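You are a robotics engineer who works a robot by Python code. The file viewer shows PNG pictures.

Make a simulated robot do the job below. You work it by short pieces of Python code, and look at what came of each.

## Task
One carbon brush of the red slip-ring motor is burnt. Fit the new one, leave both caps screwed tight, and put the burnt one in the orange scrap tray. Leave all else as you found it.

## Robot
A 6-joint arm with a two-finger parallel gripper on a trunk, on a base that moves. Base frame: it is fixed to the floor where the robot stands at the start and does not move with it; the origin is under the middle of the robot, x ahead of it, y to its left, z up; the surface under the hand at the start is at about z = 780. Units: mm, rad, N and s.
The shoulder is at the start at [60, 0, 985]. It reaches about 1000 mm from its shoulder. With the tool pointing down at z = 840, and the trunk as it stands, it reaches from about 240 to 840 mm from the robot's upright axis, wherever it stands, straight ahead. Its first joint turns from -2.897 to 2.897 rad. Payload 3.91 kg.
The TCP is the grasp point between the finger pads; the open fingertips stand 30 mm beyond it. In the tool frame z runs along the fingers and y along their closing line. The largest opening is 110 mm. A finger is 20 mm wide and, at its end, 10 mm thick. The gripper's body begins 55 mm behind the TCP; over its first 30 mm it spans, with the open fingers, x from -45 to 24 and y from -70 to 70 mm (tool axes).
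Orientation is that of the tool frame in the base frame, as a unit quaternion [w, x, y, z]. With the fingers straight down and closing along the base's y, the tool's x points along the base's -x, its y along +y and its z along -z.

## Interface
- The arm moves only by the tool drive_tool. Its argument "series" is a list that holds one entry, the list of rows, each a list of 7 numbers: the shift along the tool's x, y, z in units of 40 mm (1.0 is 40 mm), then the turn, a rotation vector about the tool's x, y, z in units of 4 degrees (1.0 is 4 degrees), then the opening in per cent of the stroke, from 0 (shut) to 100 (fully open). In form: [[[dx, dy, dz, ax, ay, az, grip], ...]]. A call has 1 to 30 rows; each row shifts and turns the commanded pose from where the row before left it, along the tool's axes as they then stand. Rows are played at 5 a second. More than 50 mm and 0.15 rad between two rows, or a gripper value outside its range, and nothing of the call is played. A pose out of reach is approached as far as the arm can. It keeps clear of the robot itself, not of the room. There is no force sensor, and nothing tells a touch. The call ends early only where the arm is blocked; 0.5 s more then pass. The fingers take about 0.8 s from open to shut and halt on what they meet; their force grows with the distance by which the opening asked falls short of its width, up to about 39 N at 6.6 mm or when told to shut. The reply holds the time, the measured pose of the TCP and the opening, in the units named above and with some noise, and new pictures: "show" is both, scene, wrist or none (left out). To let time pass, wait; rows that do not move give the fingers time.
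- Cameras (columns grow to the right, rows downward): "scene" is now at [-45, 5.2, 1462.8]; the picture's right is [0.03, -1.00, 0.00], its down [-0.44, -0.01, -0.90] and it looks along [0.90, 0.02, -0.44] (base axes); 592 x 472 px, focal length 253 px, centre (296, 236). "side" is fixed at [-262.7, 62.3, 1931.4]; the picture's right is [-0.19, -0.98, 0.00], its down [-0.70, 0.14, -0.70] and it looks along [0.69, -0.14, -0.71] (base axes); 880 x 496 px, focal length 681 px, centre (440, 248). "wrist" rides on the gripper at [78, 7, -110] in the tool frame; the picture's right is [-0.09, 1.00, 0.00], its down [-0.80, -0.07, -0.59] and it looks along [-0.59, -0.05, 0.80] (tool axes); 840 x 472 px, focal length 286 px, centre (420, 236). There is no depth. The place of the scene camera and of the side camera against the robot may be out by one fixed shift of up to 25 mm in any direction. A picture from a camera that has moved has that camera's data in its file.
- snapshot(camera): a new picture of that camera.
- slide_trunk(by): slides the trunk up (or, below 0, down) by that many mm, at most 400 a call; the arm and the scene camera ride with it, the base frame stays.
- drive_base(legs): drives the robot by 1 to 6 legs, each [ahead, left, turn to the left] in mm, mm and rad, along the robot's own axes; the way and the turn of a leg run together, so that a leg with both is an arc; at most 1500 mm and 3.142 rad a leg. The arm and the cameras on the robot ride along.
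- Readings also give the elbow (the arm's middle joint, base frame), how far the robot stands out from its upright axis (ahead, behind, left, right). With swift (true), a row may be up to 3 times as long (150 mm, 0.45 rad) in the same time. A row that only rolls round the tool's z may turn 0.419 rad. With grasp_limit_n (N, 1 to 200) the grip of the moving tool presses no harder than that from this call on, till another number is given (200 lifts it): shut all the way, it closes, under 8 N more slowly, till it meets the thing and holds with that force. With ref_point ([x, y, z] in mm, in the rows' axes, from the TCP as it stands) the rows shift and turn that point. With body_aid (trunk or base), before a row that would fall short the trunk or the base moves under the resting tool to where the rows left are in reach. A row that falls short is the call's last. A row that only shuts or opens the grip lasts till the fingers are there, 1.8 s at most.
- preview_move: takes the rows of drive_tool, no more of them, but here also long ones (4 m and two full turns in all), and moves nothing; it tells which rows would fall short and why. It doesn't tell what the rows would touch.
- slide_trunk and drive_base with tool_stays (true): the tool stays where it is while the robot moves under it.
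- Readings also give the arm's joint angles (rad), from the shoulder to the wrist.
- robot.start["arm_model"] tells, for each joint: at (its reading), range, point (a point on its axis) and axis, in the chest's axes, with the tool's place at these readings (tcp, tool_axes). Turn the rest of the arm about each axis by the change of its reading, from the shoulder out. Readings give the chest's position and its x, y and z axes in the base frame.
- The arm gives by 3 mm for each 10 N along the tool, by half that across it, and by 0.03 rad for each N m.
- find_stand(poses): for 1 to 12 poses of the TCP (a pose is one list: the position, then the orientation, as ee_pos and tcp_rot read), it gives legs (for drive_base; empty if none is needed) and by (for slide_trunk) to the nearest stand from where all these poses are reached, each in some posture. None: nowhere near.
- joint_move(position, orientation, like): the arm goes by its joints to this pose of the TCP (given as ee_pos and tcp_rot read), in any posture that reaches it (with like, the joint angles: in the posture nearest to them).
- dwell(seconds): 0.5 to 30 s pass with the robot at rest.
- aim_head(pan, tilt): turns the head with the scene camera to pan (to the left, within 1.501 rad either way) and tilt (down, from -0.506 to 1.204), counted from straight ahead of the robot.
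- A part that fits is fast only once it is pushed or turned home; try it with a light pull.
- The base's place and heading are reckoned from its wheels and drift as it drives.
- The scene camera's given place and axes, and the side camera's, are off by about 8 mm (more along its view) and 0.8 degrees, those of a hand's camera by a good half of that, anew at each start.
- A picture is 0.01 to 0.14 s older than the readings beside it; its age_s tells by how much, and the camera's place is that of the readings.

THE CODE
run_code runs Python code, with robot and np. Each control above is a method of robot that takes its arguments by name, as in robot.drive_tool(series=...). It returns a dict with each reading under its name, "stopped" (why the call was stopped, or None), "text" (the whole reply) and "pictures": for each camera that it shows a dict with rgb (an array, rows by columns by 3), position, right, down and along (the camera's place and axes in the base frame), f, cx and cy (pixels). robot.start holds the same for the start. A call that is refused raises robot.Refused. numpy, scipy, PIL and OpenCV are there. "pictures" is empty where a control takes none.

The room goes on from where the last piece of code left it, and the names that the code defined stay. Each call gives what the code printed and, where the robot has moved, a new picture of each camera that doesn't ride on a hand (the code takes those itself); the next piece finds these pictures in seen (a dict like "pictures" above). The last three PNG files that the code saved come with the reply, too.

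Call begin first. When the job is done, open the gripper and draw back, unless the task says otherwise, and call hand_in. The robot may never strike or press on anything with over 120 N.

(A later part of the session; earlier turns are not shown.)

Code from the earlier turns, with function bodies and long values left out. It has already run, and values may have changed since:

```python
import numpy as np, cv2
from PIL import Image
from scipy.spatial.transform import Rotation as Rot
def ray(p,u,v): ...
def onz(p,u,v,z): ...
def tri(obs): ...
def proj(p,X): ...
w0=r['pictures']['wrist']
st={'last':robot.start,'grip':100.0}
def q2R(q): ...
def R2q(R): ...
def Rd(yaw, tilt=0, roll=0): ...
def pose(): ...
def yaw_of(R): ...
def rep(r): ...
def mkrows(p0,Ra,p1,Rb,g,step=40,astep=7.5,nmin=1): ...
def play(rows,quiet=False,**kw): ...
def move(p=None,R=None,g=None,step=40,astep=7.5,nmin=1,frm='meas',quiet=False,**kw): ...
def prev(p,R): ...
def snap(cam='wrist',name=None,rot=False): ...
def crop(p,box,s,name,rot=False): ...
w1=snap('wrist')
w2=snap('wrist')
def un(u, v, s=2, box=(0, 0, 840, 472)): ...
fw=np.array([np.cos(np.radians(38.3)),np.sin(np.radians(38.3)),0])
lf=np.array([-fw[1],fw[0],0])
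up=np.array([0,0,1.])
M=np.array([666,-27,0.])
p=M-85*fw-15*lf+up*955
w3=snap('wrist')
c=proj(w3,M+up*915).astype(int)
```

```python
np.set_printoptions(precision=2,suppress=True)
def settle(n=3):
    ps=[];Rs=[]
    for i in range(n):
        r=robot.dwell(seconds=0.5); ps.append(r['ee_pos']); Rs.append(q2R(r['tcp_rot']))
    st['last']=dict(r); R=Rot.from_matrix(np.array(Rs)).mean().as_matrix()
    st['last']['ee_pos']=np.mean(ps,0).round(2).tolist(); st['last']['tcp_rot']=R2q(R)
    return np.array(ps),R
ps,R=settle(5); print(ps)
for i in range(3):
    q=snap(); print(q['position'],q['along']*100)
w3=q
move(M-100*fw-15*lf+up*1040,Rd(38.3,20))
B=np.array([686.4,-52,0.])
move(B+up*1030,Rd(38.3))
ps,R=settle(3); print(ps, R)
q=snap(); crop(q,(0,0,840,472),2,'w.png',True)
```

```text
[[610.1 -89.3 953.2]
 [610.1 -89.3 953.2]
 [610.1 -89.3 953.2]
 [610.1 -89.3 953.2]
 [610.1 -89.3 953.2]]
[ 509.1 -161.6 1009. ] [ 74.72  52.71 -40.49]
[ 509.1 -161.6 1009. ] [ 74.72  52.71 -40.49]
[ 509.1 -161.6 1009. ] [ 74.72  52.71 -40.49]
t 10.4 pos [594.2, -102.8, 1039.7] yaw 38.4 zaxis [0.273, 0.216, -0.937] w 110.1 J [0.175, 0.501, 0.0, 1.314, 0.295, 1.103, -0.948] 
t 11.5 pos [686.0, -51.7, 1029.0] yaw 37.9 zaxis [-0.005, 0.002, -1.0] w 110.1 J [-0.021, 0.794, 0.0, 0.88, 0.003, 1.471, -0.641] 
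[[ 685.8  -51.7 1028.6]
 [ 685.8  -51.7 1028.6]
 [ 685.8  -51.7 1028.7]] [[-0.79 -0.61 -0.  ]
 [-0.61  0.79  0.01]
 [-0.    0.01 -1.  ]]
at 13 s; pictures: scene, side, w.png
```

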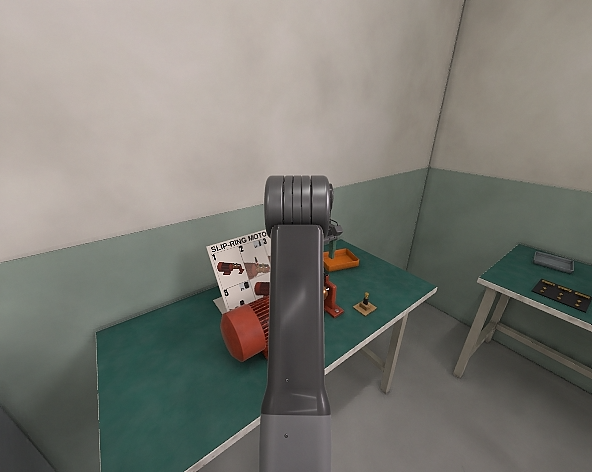

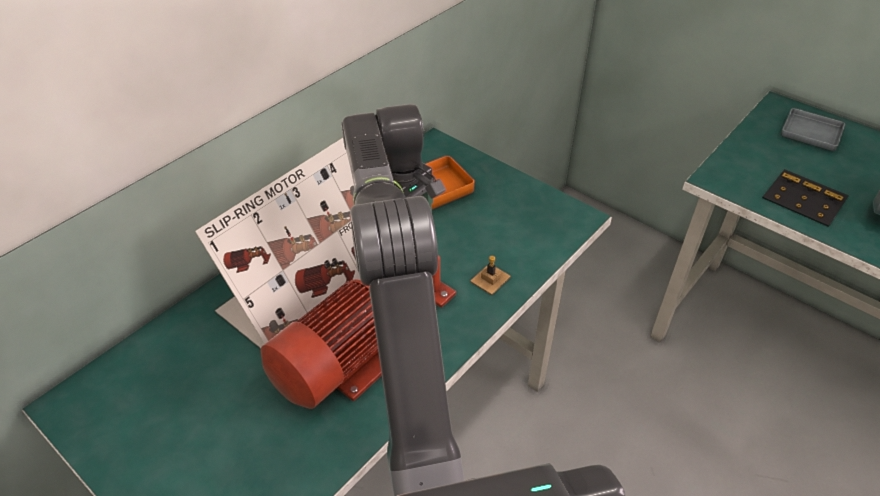

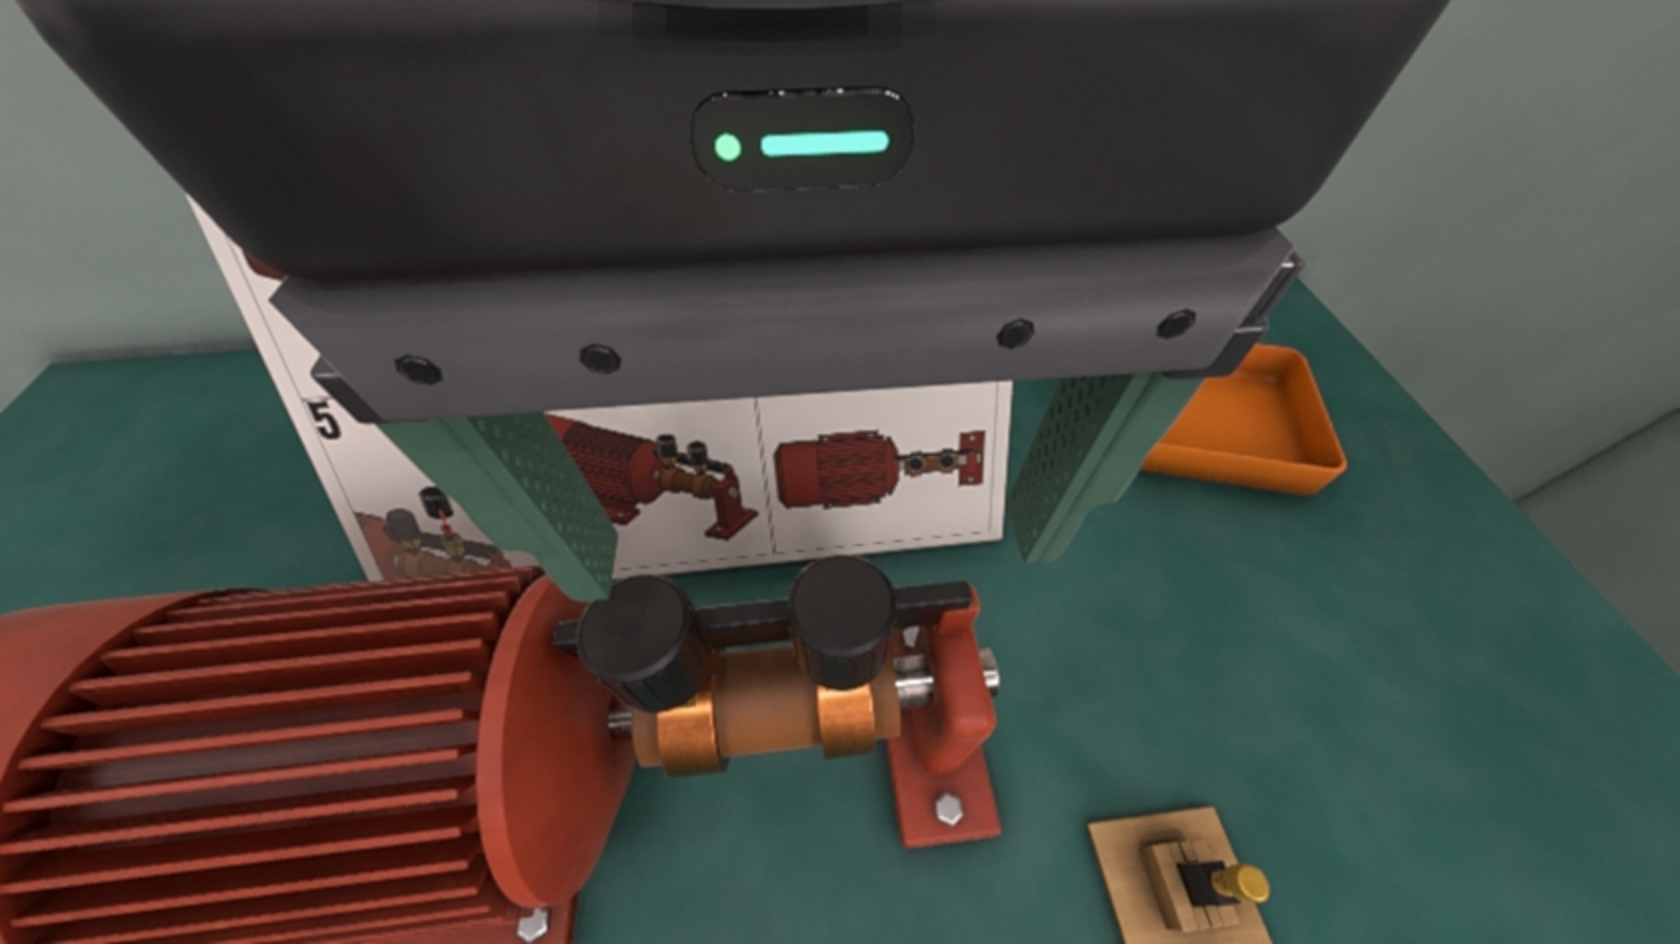

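```python
def view(name=None):
    r=robot.dwell(seconds=0.5); st['last']=r
    p=snap('wrist',name); p['tp'],p['tR']=pose(); return p
V=[]
for yw in [38.3,83,128,160,83,-7,-52,-97,-142]:
    move(B+up*1030,Rd(yw)); V.append(view())
def sheet(items,name,cols=3,half=60,s=4,rot=True):
    ims=[]
    for p,c in items:
        c=np.round(c).astype(int)
        im=Image.fromarray(p['rgb']).crop((c[0]-half,c[1]-half,c[0]+half,c[1]+half)).resize((2*half*s,)*2,Image.BICUBIC)
        ims.append(im.rotate(180) if rot else im)
    W=2*half*s; out=Image.new('RGB',(W*cols,W*((len(ims)+cols-1)//cols)))
    for i,im in enumerate(ims): out.paste(im,((i%cols)*W,(i//cols)*W))
    out.save(name)
sheet([(v,proj(v,B+up*968)) for v in V],'a.png',half=50,s=4)
out=Image.new('RGB',(840*2,472*4))
for i,v in enumerate([V[k] for k in (0,1,2,3,5,6,7,8)]): out.paste(Image.fromarray(v['rgb']),((i%2)*840,(i//2)*472))
out.save('b.png')
```

```text
t 13.5 pos [689.0, -52.6, 1031.1] yaw 38.4 zaxis [-0.005, -0.004, -1.0] w 110.1 J [-0.023, 0.796, 0.0, 0.871, -0.003, 1.477, -0.648] 
t 15.6 pos [685.9, -51.5, 1030.5] yaw 83.4 zaxis [-0.0, -0.003, -1.0] w 110.1 J [-0.021, 0.789, 0.0, 0.887, -0.002, 1.466, -1.431] 
t 17.8 pos [685.9, -52.8, 1029.5] yaw 128.4 zaxis [-0.002, 0.001, -1.0] w 110.1 J [-0.019, 0.789, 0.0, 0.887, 0.0, 1.464, -2.22] 
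t 19.6 pos [686.3, -50.3, 1029.7] yaw 160.0 zaxis [0.0, -0.0, -1.0] w 110.1 J [-0.023, 0.789, 0.0, 0.885, 0.002, 1.466, -2.768] 
t 22.7 pos [686.9, -53.6, 1030.2] yaw 82.9 zaxis [0.003, -0.0, -1.0] w 110.1 J [-0.019, 0.791, 0.0, 0.885, 0.0, 1.464, -1.429] 
t 26.2 pos [686.2, -52.1, 1030.3] yaw -6.8 zaxis [0.002, -0.002, -1.0] w 110.1 J [-0.021, 0.789, 0.0, 0.887, -0.003, 1.463, 0.14] 
t 28.5 pos [687.2, -52.5, 1028.4] yaw -52.1 zaxis [0.002, 0.004, -1.0] w 110.1 J [-0.021, 0.791, 0.0, 0.883, 0.003, 1.466, 0.93] 
t 30.6 pos [686.9, -50.4, 1031.5] yaw -97.4 zaxis [-0.0, -0.003, -1.0] w 110.1 J [-0.024, 0.789, 0.0, 0.885, -0.003, 1.466, 1.723] 
t 32.7 pos [686.1, -52.9, 1029.4] yaw -142.2 zaxis [-0.002, -0.001, -1.0] w 110.1 J [-0.021, 0.789, 0.0, 0.888, -0.002, 1.464, 2.501]
at 33 s; pictures: scene, side, a.png, b.png
```

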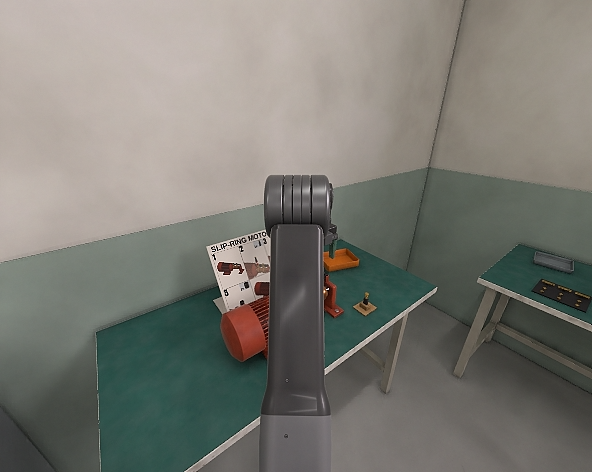

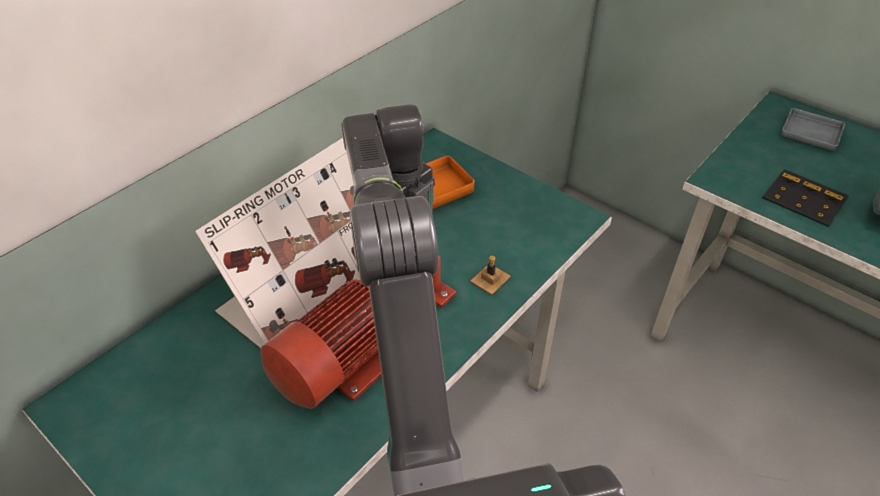

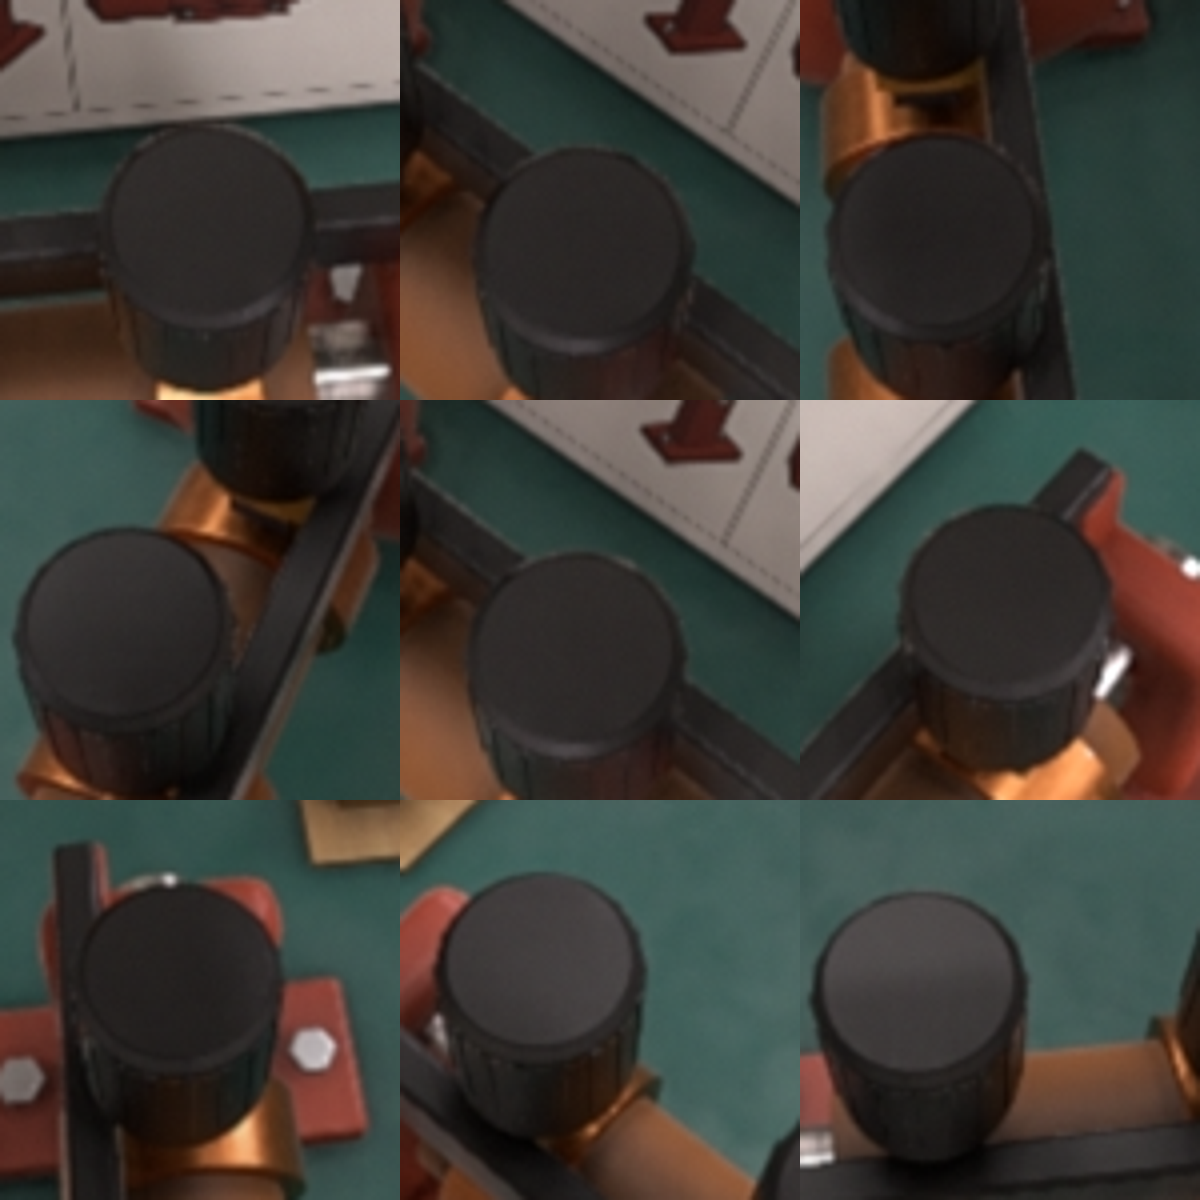

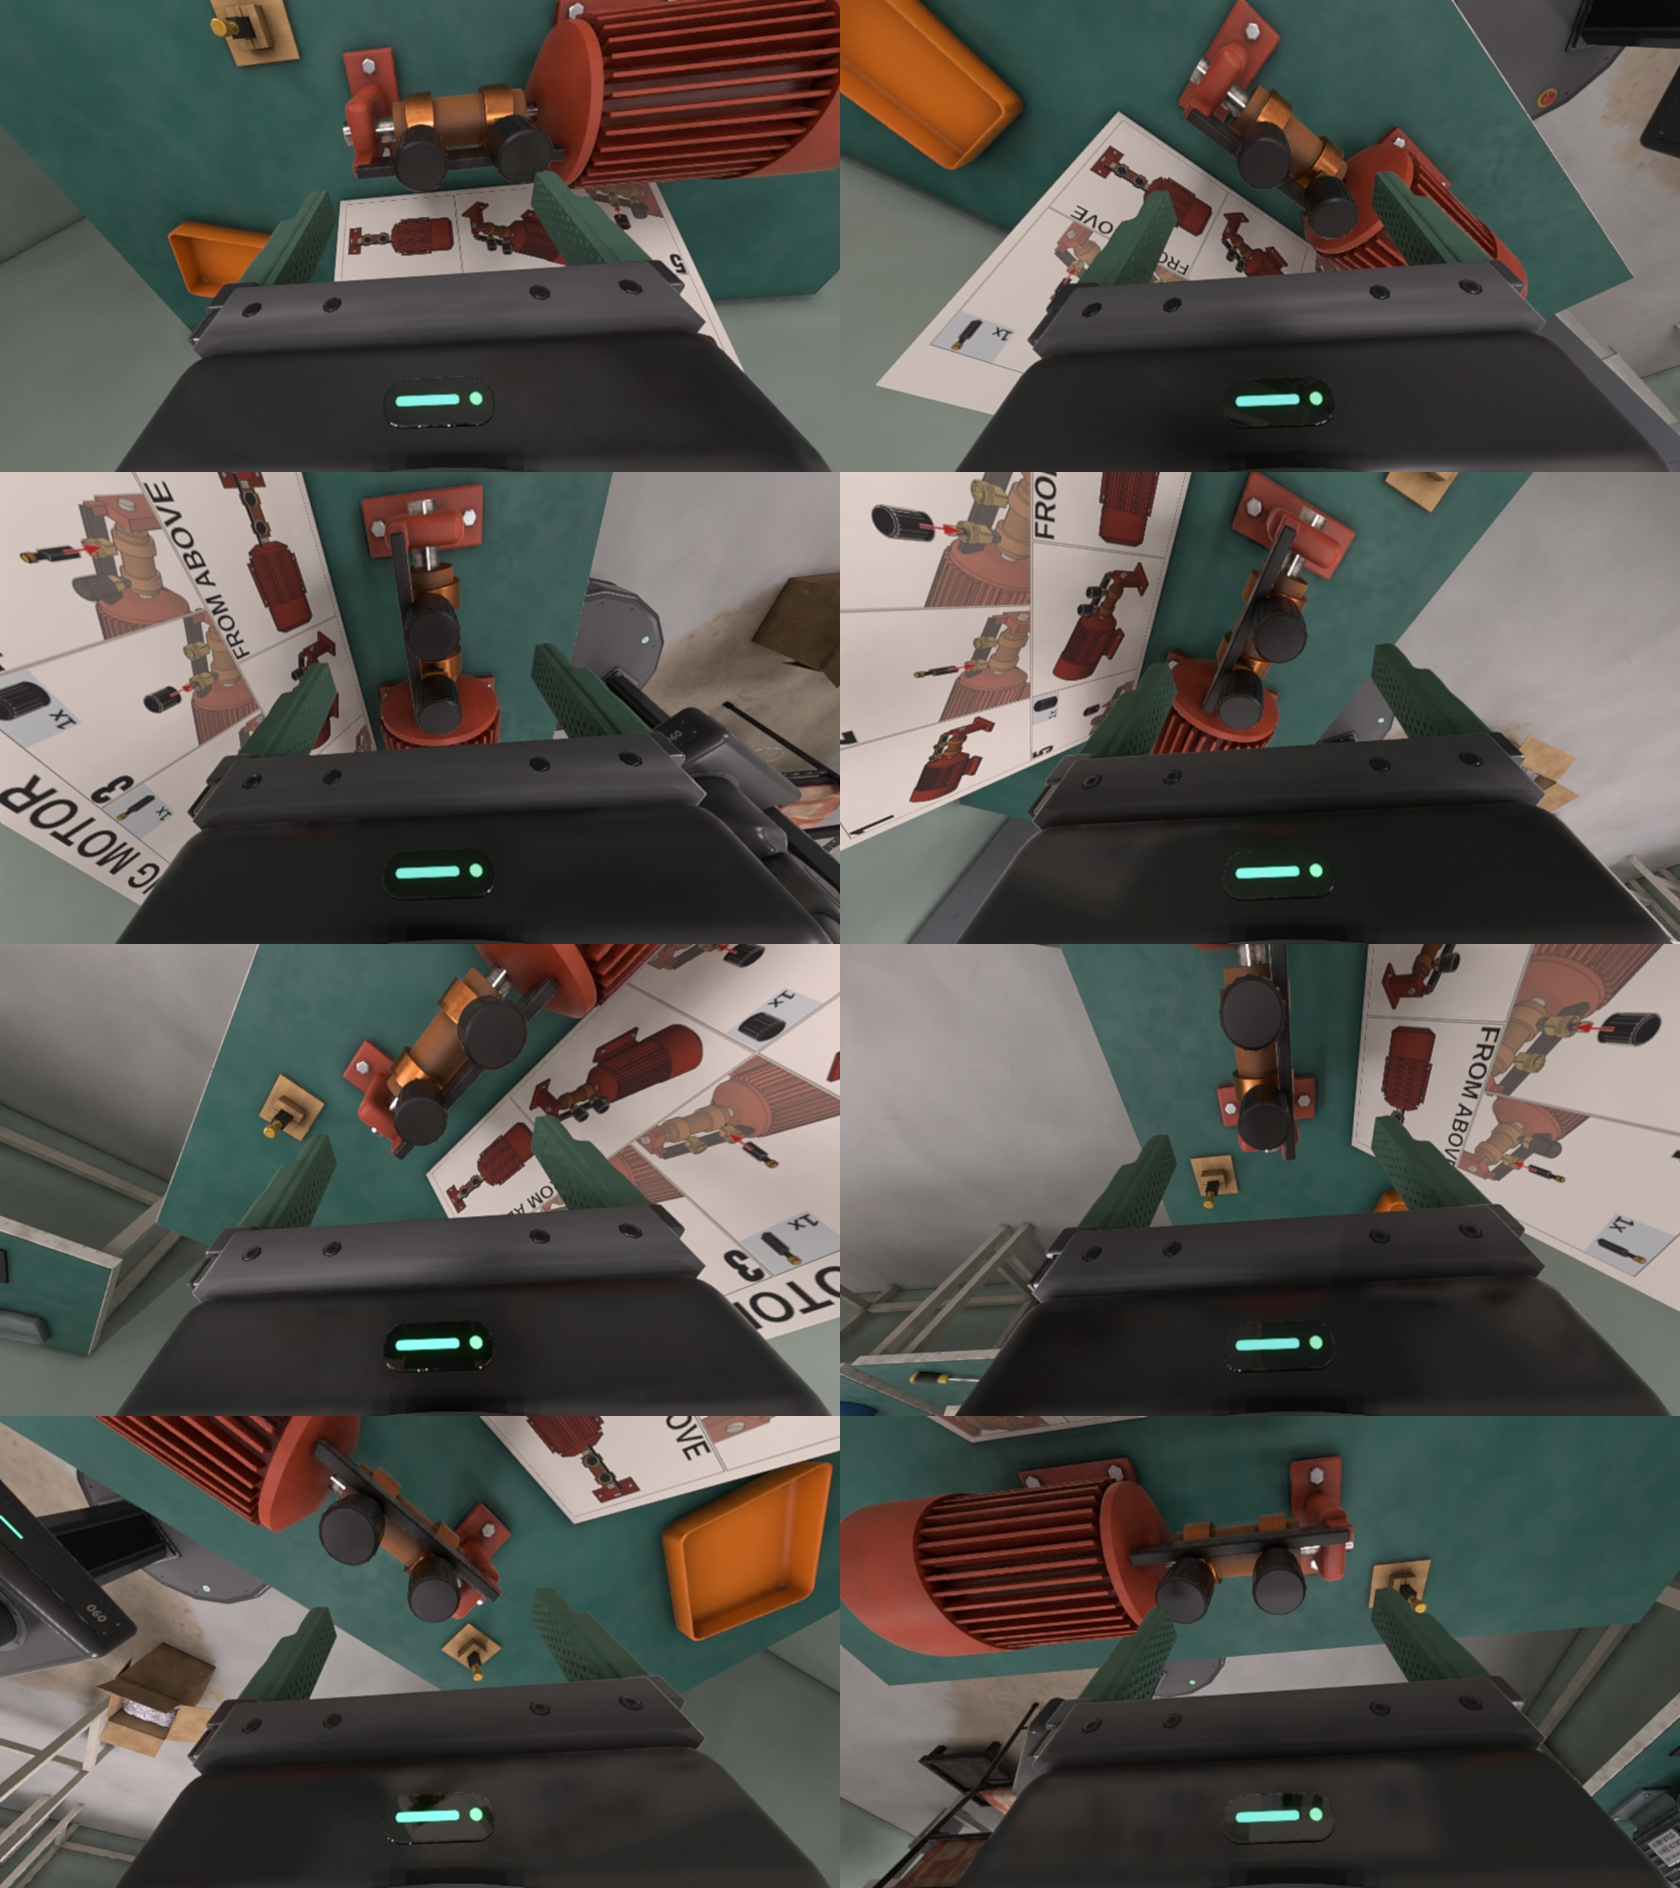

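```python
from scipy.optimize import least_squares
def boltc(p,u,v,h=11):
    a=p['rgb'].astype(float); u0,v0=int(round(u)),int(round(v))
    sub=a[max(v0-h,0):v0+h+1,u0-h:u0+h+1]
    sat=sub[...,1]/(sub[...,0]+1)
    m=((sat>0.72)&(sat<1.15)&(sub[...,1]>70)).astype(np.uint8)
    n,lab,stt,cen=cv2.connectedComponentsWithStats(m)
    k=1+np.argmax(stt[1:,4])
    return cen[k][0]+u0-h+0.5,cen[k][1]+max(v0-h,0)+0.5
obs=[]
capc=[(207,221),(184,245),(137,232),(123,224),(176,249),(206,196),(180,174),(140,161),(120,184)]
for v,(a,b) in zip(V,capc):
    c=np.round(proj(v,B+up*968)); obs.append(('B',v,c[0]+50-a/4,c[1]+50-b/4))
obs.append(('B',w2,*un(1003,192,8,(360,120,540,250)))); obs.append(('A',w2,*un(412,243,8,(360,120,540,250))))
obs.append(('B',w0,130+465/8,180+686/8)); obs.append(('A',w0,130+605/8,180+506/8))
for v,u,w in [(V[0],369,66),(V[1],413,32),(V[2],469,46),(V[5],361,123),(V[6],390,165),(w2,*un(936,714)),(w3,*un(1017,776)),(w0,130+650/8,180+238/8)]:
    obs.append(('N',v,*boltc(v,u,w)))
for v,u,w in [(V[2],379,57),(V[3],413,36),(V[6],463,157),(V[7],488,115),(V[8],475,60),(w0,130+988/8,180+447/8)]:
    obs.append(('F',v,*boltc(v,u,w)))
for v,u,w in [(V[0],578,11),(V[1],560,142),(w2,*un(595,795)),(w3,*un(473,901))]:
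    obs.append(('M',v,*boltc(v,u,w)))
for v,u,w in [(V[0],341,201),(V[1],278,112),(V[5],427,230),(V[6],512,199),(V[7],574,107),(w2,*un(985,513))]:
    obs.append(('C',v,u,w))
for v,u,w in [(V[0],216,29),(V[5],269,188),(V[6],369,261),(V[7],478,260),(V[8],580,192),(w2,*un(1173,743)),(w3,*un(1415,745)),(w0,130+160/8,180+500/8)]:
    obs.append(('K',v,u,w))
def cor(p,d):
    Rc=np.array([p['right'],p['down'],p['along']]).T
    U,_,Vt=np.linalg.svd(Rc); Rc=U@Vt
    q=dict(p); q['position']=p['position']+Rc@d[:3]; Rn=Rc@Rot.from_rotvec(np.radians(d[3:6])).as_matrix()
    q['right'],q['down'],q['along']=Rn.T
    if len(d)>6: q['f']=p['f']*(1+d[6]/100)
    return q
def BA(obs,fitf=False):
    names=sorted({o[0] for o in obs})
    X0=[tri([o[1:] for o in obs if o[0]==n])[0] for n in names]
    def res(x):
        d=x[:7];X=dict(zip(names,x[7:].reshape(-1,3)))
        r=[proj(cor(p,d),X[n])-(u,v) for n,p,u,v in obs]
        return np.concatenate(r+[d[:3]/5,d[3:6]/0.6,d[6:]/(1 if fitf else 0.001)])
    s=least_squares(res,np.concatenate([np.zeros(7)]+X0),loss='soft_l1')
    return s.x[:7],dict(zip(names,s.x[7:].reshape(-1,3))),s.fun[:2*len(obs)].reshape(-1,2)
for ff in (True,False):
    D,X,rs=BA(obs,ff); print(D,X,np.sqrt((rs**2).mean()))
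for o,r_ in zip(obs,rs): print(o[0],r_,end='; ')
```

```text
[-5.02  1.71  0.32  0.49 -0.37 -0.03  0.37] {'A': array([646.84,  -8.04, 968.46]), 'B': array([687.48, -59.41, 967.86]), 'C': array([856.26, -86.25, 782.23]), 'F': array([754.98, -69.35, 798.  ]), 'K': array([ 718.19, -239.29,  849.51]), 'M': array([534.71,  17.53, 790.67]), 'N': array([ 683.62, -127.48,  795.63])} 0.9684955404327791
[-5.15  2.2   0.94  0.52 -0.33 -0.06  0.  ] {'A': array([646.83,  -8.04, 969.07]), 'B': array([687.48, -59.37, 968.73]), 'C': array([856.75, -86.15, 782.07]), 'F': array([755.03, -69.29, 798.62]), 'K': array([ 718.4 , -239.24,  850.09]), 'M': array([534.57,  17.36, 791.22]), 'N': array([ 683.61, -127.53,  796.11])} 0.9681786548658867
B [0.81 0.19]; B [ 2.23 -0.12]; B [-0.4  -2.28]; B [ 0.25 -0.65]; B [0.25 1.09]; B [0.55 2.63]; B [-0.65  2.14]; B [-1.9  -0.23]; B [-0.28 -0.3 ]; B [-0.55 -0.82]; A [-0.1   0.24]; B [-0.04 -0.09]; A [-0.07 -0.45]; N [0.83 0.2 ]; N [ 1.38 -0.49]; N [-0.35 -1.24]; N [0.73 1.51]; N [-0.77  0.5 ]; N [-0.07 -0.23]; N [0.59 0.02]; N [-0.04 -0.18]; F [-0.4  -0.81]; F [-0.28  0.03]; F [-0.45  0.92]; F [-1.04 -0.34]; F [-1.03 -0.13]; F [-0.29  0.33]; M [0.27 0.44]; M [0.04 0.06]; M [-0.34 -1.5 ]; M [-0.03  0.16]; C [0.18 0.42]; C [ 0.82 -0.85]; C [-0.02  1.7 ]; C [-0.31  1.99]; C [-0.02 -1.09]; C [ 0.44 -0.43]; K [ 3.95 -0.56]; K [1.75 2.34]; K [-0.56  0.21]; K [-0.67  0.18]; K [-0.25 -0.66]; K [-0.41 -0.82]; K [-0.8   0.54]; K [0.8  0.47];
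at 33 s; pictures: none, as the robot has not moved
```

```python
def shift(a,b,box):
    A=cv2.cvtColor(a['rgb'],cv2.COLOR_RGB2GRAY).astype(np.float32)[box[1]:box[3],box[0]:box[2]]
    Bq=cv2.cvtColor(b['rgb'],cv2.COLOR_RGB2GRAY).astype(np.float32)[box[1]:box[3],box[0]:box[2]]
    w=np.eye(2,3,dtype=np.float32)
    cc,w=cv2.findTransformECC(A,Bq,w,cv2.MOTION_TRANSLATION,(3,100,1e-5),None,3)
    return w[:,2]
ref=view(); Bc=X['B']
def t1(rows):
    play(rows,True); v=view()
    print(v['tp'],'img',shift(ref,v,(400,110,490,210)),'pred',proj(v,Bc)-proj(ref,Bc), st['last']['joint angles'])
z=[0,0,0,0,0,0,100]
print(ref['tp'])
for i in range(2): t1([z])
for i in range(2): t1([[0,0,-.5,0,0,0,100],[0,0,.5,0,0,0,100]])
for s in (1,-1): t1([[.3*s,0,0,0,0,0,100],z,[-.3*s,0,0,0,0,0,100]])
for s in (1,-1): t1([[0,.3*s,0,0,0,0,100],z,[0,-.3*s,0,0,0,0,100]])
for i in range(3): t1([[0,1/40,0,0,0,0,100]])
for i in range(3): t1([[0,-1/40,0,0,0,0,100]])
```

```text
[ 686.   -53.1 1029.8]
[ 686.   -53.1 1029.8] img [-0.01  0.01] pred [0.02 0.05] [-0.021, 0.787, 0.0, 0.888, -0.002, 1.464, 2.498]
[ 686.   -53.1 1029.8] img [-0.01  0.03] pred [ 0.02 -0.  ] [-0.021, 0.787, 0.0, 0.888, -0.002, 1.464, 2.498]
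[ 685.8  -53.2 1029.9] img [-0.11 -0.36] pred [ 0.06 -0.32] [-0.019, 0.787, 0.0, 0.888, -0.002, 1.464, 2.498]
[ 685.8  -53.2 1029.6] img [ 0.02 -0.18] pred [ 0.07 -0.2 ] [-0.019, 0.787, 0.0, 0.888, -0.002, 1.464, 2.498]
[ 686.5  -52.  1030. ] img [0.53 0.91] pred [1.02 1.8 ] [-0.021, 0.789, 0.0, 0.887, -0.002, 1.464, 2.499]
[ 685.7  -53.6 1029.5] img [-0.12  0.06] pred [-1.66  1.94] [-0.019, 0.789, 0.0, 0.888, -0.002, 1.464, 2.498]
[ 684.4  -52.6 1029.8] img [-0.59 -0.65] pred [-0.42 -1.41] [-0.019, 0.787, 0.0, 0.89, -0.002, 1.463, 2.496]
[ 686.4  -52.8 1028.7] img [-0.59  0.81] pred [0.29 1.99] [-0.019, 0.791, 0.0, 0.885, -0.002, 1.464, 2.498]
[ 686.2  -53.2 1029.8] img [-1.67  0.11] pred [-1.95  0.58] [-0.017, 0.791, 0.0, 0.885, -0.002, 1.466, 2.496]
[ 686.7  -53.5 1030.6] img [-2.45  1.03] pred [-2.4   1.54] [-0.017, 0.792, 0.0, 0.88, -0.002, 1.468, 2.496]
[ 687.1  -55.6 1030.5] img [-3.58  0.35] pred [-3.07  1.66] [-0.016, 0.792, 0.0, 0.878, -0.002, 1.47, 2.494]
[ 687.1  -55.6 1030.5] img [-3.58  0.33] pred [-3.07  1.67] [-0.016, 0.792, 0.0, 0.878, -0.002, 1.47, 2.494]
[ 686.2  -54.7 1028.8] img [-1.94  0.27] pred [-2.03  2.57] [-0.017, 0.791, 0.0, 0.885, -0.002, 1.466, 2.496]
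[ 685.1  -54.7 1029.5] img [-0.49 -0.32] pred [-1.78 -0.02] [-0.019, 0.789, 0.0, 0.888, -0.002, 1.464, 2.498]
at 49 s; pictures: scene, side
```

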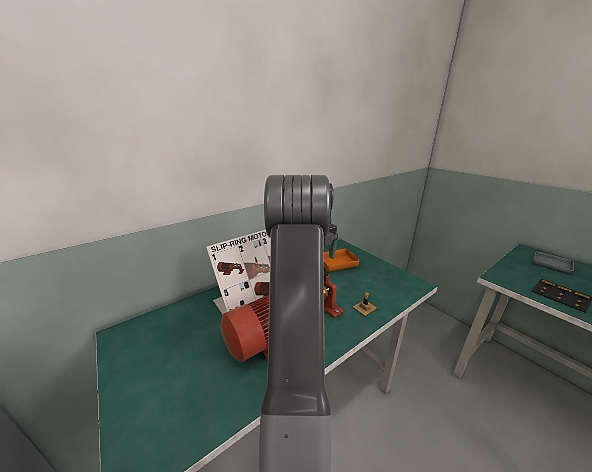

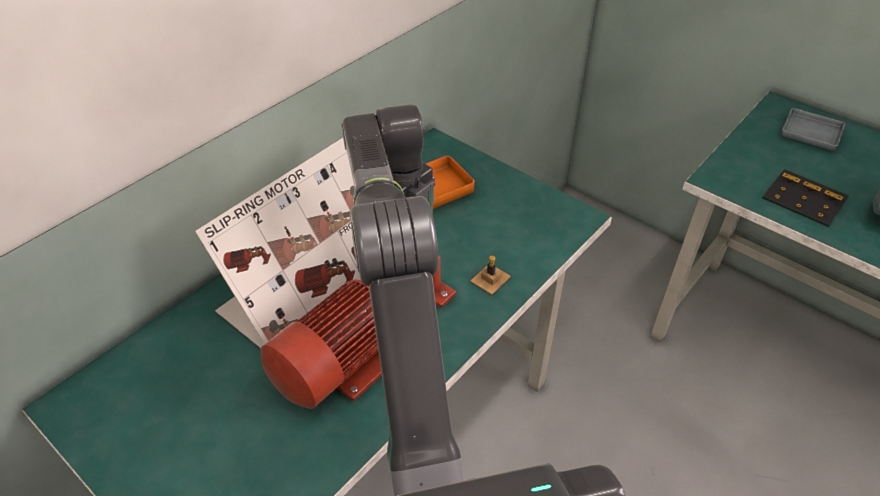

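```python
# nominal mount from pictures
Rm=[];tm=[]
for v in V:
    Rc=np.array([v['right'],v['down'],v['along']]).T
    Rm.append(v['tR'].T@Rc); tm.append(v['tR'].T@(v['position']-v['tp']))
Rm0=Rot.from_matrix(np.array(Rm)).mean().as_matrix(); tm0=np.mean(tm,0); print(tm0,np.std(tm,0))
st['cp'],st['cR']=pose(); st['log']=[]
def play(rows,quiet=False,**kw):
    for i in range(0,len(rows),30):
        ch=rows[i:i+30]
        r=robot.drive_tool(series=[ch],**kw); st['last']=r
        for w in ch:
            st['cp']=st['cp']+st['cR']@np.array(w[:3])*40
            st['cR']=st['cR']@Rot.from_rotvec(np.radians(np.array(w[3:6])*4)).as_matrix()
        if r['stopped']:
            print(r['text']); st['cp'],st['cR']=pose(); st['log']=[]; break
    p,R=pose(); e=np.r_[p-st['cp'],np.degrees(Rot.from_matrix(R@st['cR'].T).as_rotvec())]
    st['log'].append(e)
    if not quiet: print('t',r['time'],'pos',r['ee_pos'],'yaw %.1f'%yaw_of(R),'err',e,'w',r['gripper_width'],'J7',r['joint angles'][6],'STOP:'+str(r['stopped']) if r['stopped'] else '')
    return r
def move(p=None,R=None,g=None,step=40,astep=7.5,nmin=1,quiet=False,**kw):
    p0,Ra=st['cp'],st['cR']
    p=p0 if p is None else np.array(p,float); R=Ra if R is None else R
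    if g is not None: st['grip']=float(g)
    return play(mkrows(p0,Ra,p,R,st['grip'],step,astep,nmin),quiet,**kw)
def recenter():
    L=np.array(st['log']); e=L.mean(0); print('recenter',len(L),e,'sd',L.std(0))
    st['cp']=st['cp']+e[:3]; st['cR']=Rot.from_rotvec(np.radians(e[3:])).as_matrix()@st['cR']; st['log']=[]
def jig(n=8,a=6):
    for i in range(n):
        an=2*np.pi*i/n; d=[a/40*np.cos(an),a/40*np.sin(an),0]; g=st['grip']
        play([[*d,0,0,0,g],[0,0,0,0,0,0,g],[-d[0],-d[1],0,0,0,0,g],[0,0,0,0,0,0,g]],True)
def camat(p,tp,tR):
    q=dict(p); q['position']=tp+tR@tm0; q['right'],q['down'],q['along']=(tR@Rm0).T; return q
def view(name=None,wait=True):
    if wait: st['last']=robot.dwell(seconds=0.5)
    p=snap('wrist',name); p['tp'],p['tR']=pose(); p['cp'],p['cR']=st['cp'].copy(),st['cR'].copy()
    p['nom']=camat(p,p['cp'],p['cR']); q=cor(p['nom'],D); q['nom']=p['nom']; q['meas']=p
    return q
jig(12); recenter()
B=np.array([687.5,-59.4,0])
V2=[]
for yw in [-142,-97,-52,-7,38,83,128,160]:
    move(B+up*1015,Rd(yw)); V2.append(view())
sheet([(v,proj(v,B+up*968.5)) for v in V2],'a.png',half=40,s=5,cols=4)
```

```text
[  78.19    7.07 -110.29] [1.01 0.75 0.93]
recenter 12 [ 0.75  1.95  0.57 -0.03 -0.09 -0.01] sd [0.42 0.43 0.67 0.04 0.08 0.04]
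t 62.2 pos [686.4, -58.7, 1016.5] yaw -142.1 err [-1.1   0.7   1.5  -0.04  0.11 -0.08] w 110.1 J7 2.487 
t 64.3 pos [686.3, -58.8, 1016.1] yaw -96.9 err [-1.2   0.6   1.1   0.24 -0.1   0.11] w 110.1 J7 1.696 
t 66.5 pos [687.5, -59.5, 1014.1] yaw -52.0 err [ 0.   -0.1  -0.9   0.31 -0.15  0.05] w 110.1 J7 0.915 
t 68.7 pos [687.6, -59.7, 1015.4] yaw -6.8 err [ 0.1  -0.3   0.4   0.34 -0.02  0.23] w 110.1 J7 0.122 
t 70.9 pos [687.1, -59.2, 1013.9] yaw 38.2 err [-0.4   0.2  -1.1  -0.04  0.11  0.17] w 110.1 J7 -0.658 
t 72.9 pos [688.0, -59.2, 1014.1] yaw 82.9 err [ 0.5   0.2  -0.9  -0.08  0.09 -0.06] w 110.1 J7 -1.44 
t 75.1 pos [688.2, -58.9, 1014.4] yaw 128.3 err [ 0.7  0.5 -0.6 -0.   0.   0.3] w 110.1 J7 -2.229 
t 76.9 pos [687.8, -58.9, 1013.8] yaw 160.1 err [ 0.3   0.5  -1.2   0.11 -0.02  0.08] w 110.1 J7 -2.786
at 77 s; pictures: scene, side, a.png
```

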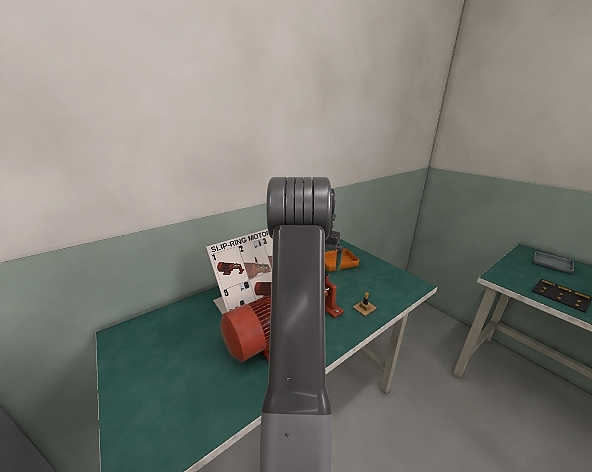

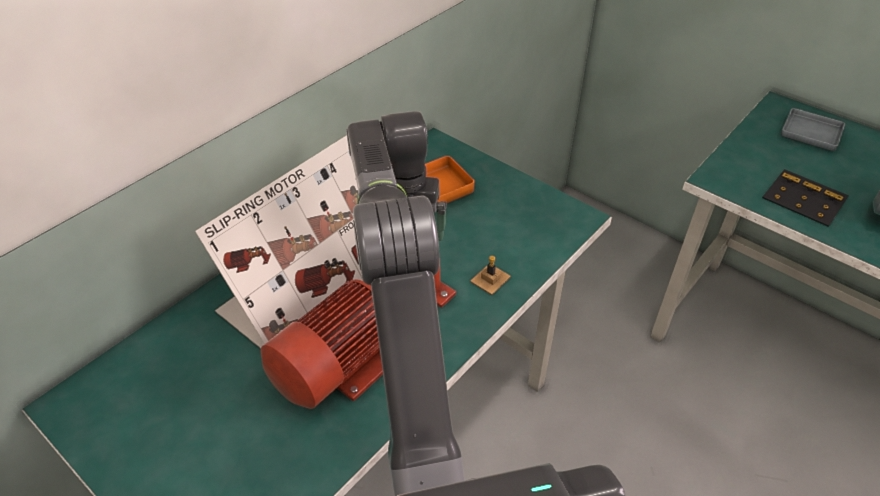

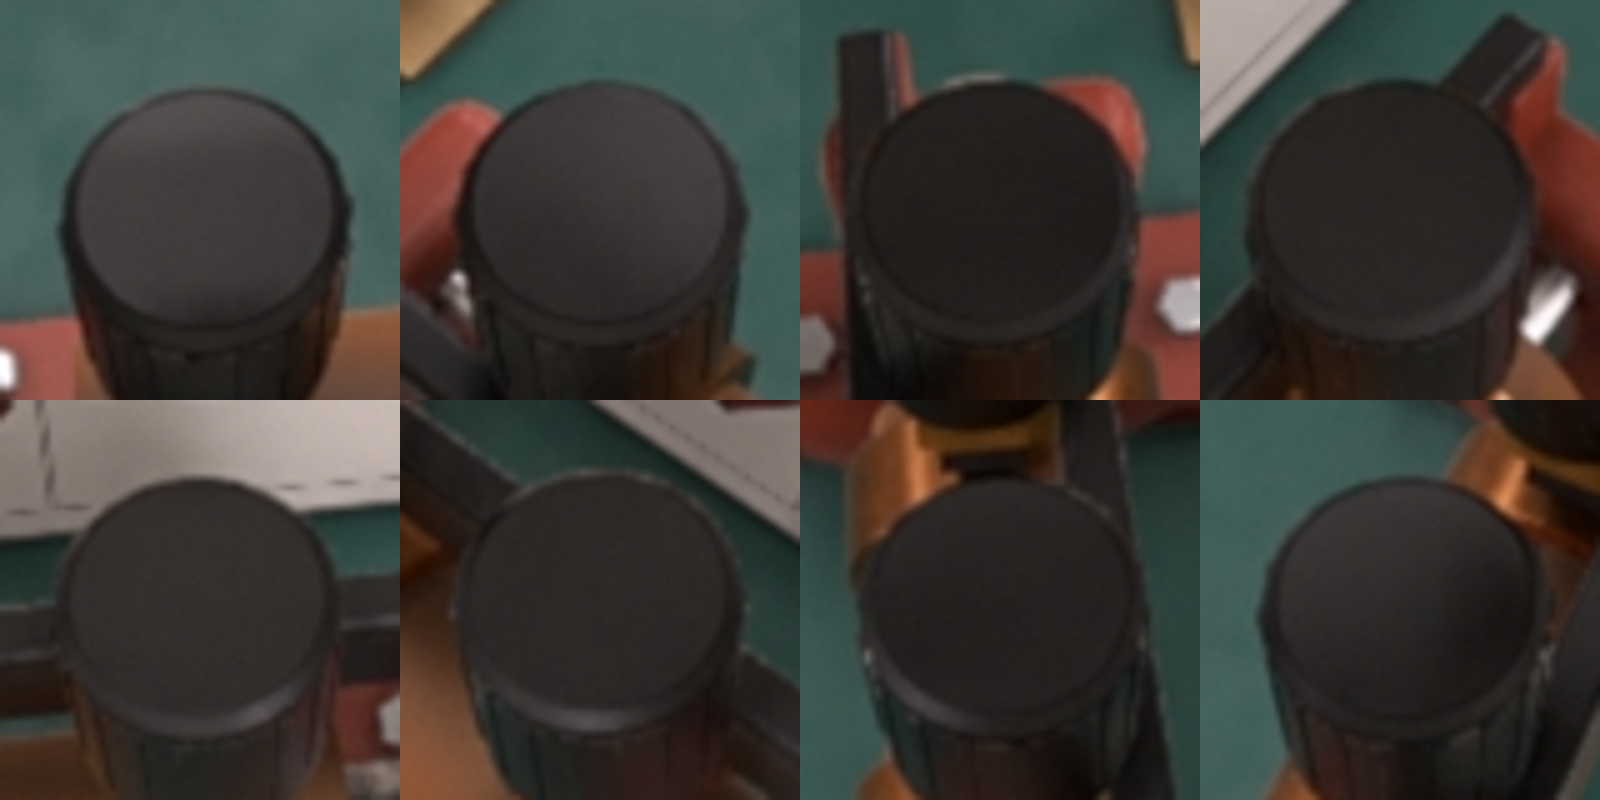

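```python
fc=[(204,207),(200,200),(193,200),(191,202),(198,198),(200,194),(202,197),(204,197)]
o2=[]
for v,(a,b) in zip(V2,fc):
    c=np.round(proj(v,B+up*968.5)); o2.append((v,c[0]+40-a/5,c[1]+40-b/5))
print(tri(o2))
ax=X['B']-X['A']; print('axis heading',np.degrees(np.arctan2(ax[1],ax[0]))+90, np.linalg.norm(ax), np.degrees(np.arctan2(*(X['F']-X['N'])[1::-1])))
fw=np.array([np.cos(np.radians(38.6)),np.sin(np.radians(38.6)),0]); lf=np.array([-fw[1],fw[0],0])
def loc(P): P=np.array(P)-B; return np.array([P@fw,P@lf,P[2]])
def W(f,l,z): return B+f*fw+l*lf+z*up
def onf(p,u,v,f):
    o,d=ray(p,u,v); t=(f-(o-B)@fw)/(d@fw); return loc(o+t*d)
c3=cor(w3,D); c2=cor(w2,D)
c=proj(w3,M+up*915).astype(int); bx=(c[0]-90,c[1]-70,c[0]+90,c[1]+70)
print('cap bottom',onf(c3,*un(1050,455,8,bx),-17))
print('holder bottom L,R',onf(c3,*un(985,632,8,bx),-12),onf(c3,*un(1143,622,8,bx),-12))
print('brush bottom L,R',onf(c3,*un(1008,738,8,bx),-8),onf(c3,*un(1112,732,8,bx),-8))
print('bar end', [loc(tri([(c3,*un(993,428)),(c2,*un(1380,242,8,(360,120,540,250))),(cor(V[6],D),*un(55,845-800,4,(*(np.round(proj(V[6],B+up*968))-50),*(np.round(proj(V[6],B+up*968))+50))))])[0])])
for k in X: print(k,loc(X[k]))
crop(V2[2],(300,60,560,280),6,'a.png',True); crop(V2[0],(300,60,620,280),5,'b.png',True); crop(c3,(80,0,260,130),8,'c.png',True)
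```

```text
(array([687.65, -58.81, 968.86]), [0.5, 0.5, 0.6, 0.6, 0.3, 0.2, 0.3, 0.3])
axis heading 38.376164047239534 65.48041179374195 39.197875003821
cap bottom [-17.     1.57 931.61]
holder bottom L,R [-12.     7.33 911.98] [-12.    -7.63 911.78]
brush bottom L,R [ -8.     5.   898.08] [ -8.    -5.27 897.84]
bar end [array([ 19.14, -54.7 , 927.82])]
A [  0.26  65.52 969.07]
B [  0.     0.04 968.73]
C [ 115.58 -126.5   782.07]
F [ 46.6  -49.86 798.62]
K [ -88.05 -159.83  850.09]
M [-71.63 155.4  791.22]
N [-45.54 -50.82 796.11]
at 77 s; pictures: a.png, b.png, c.png
```

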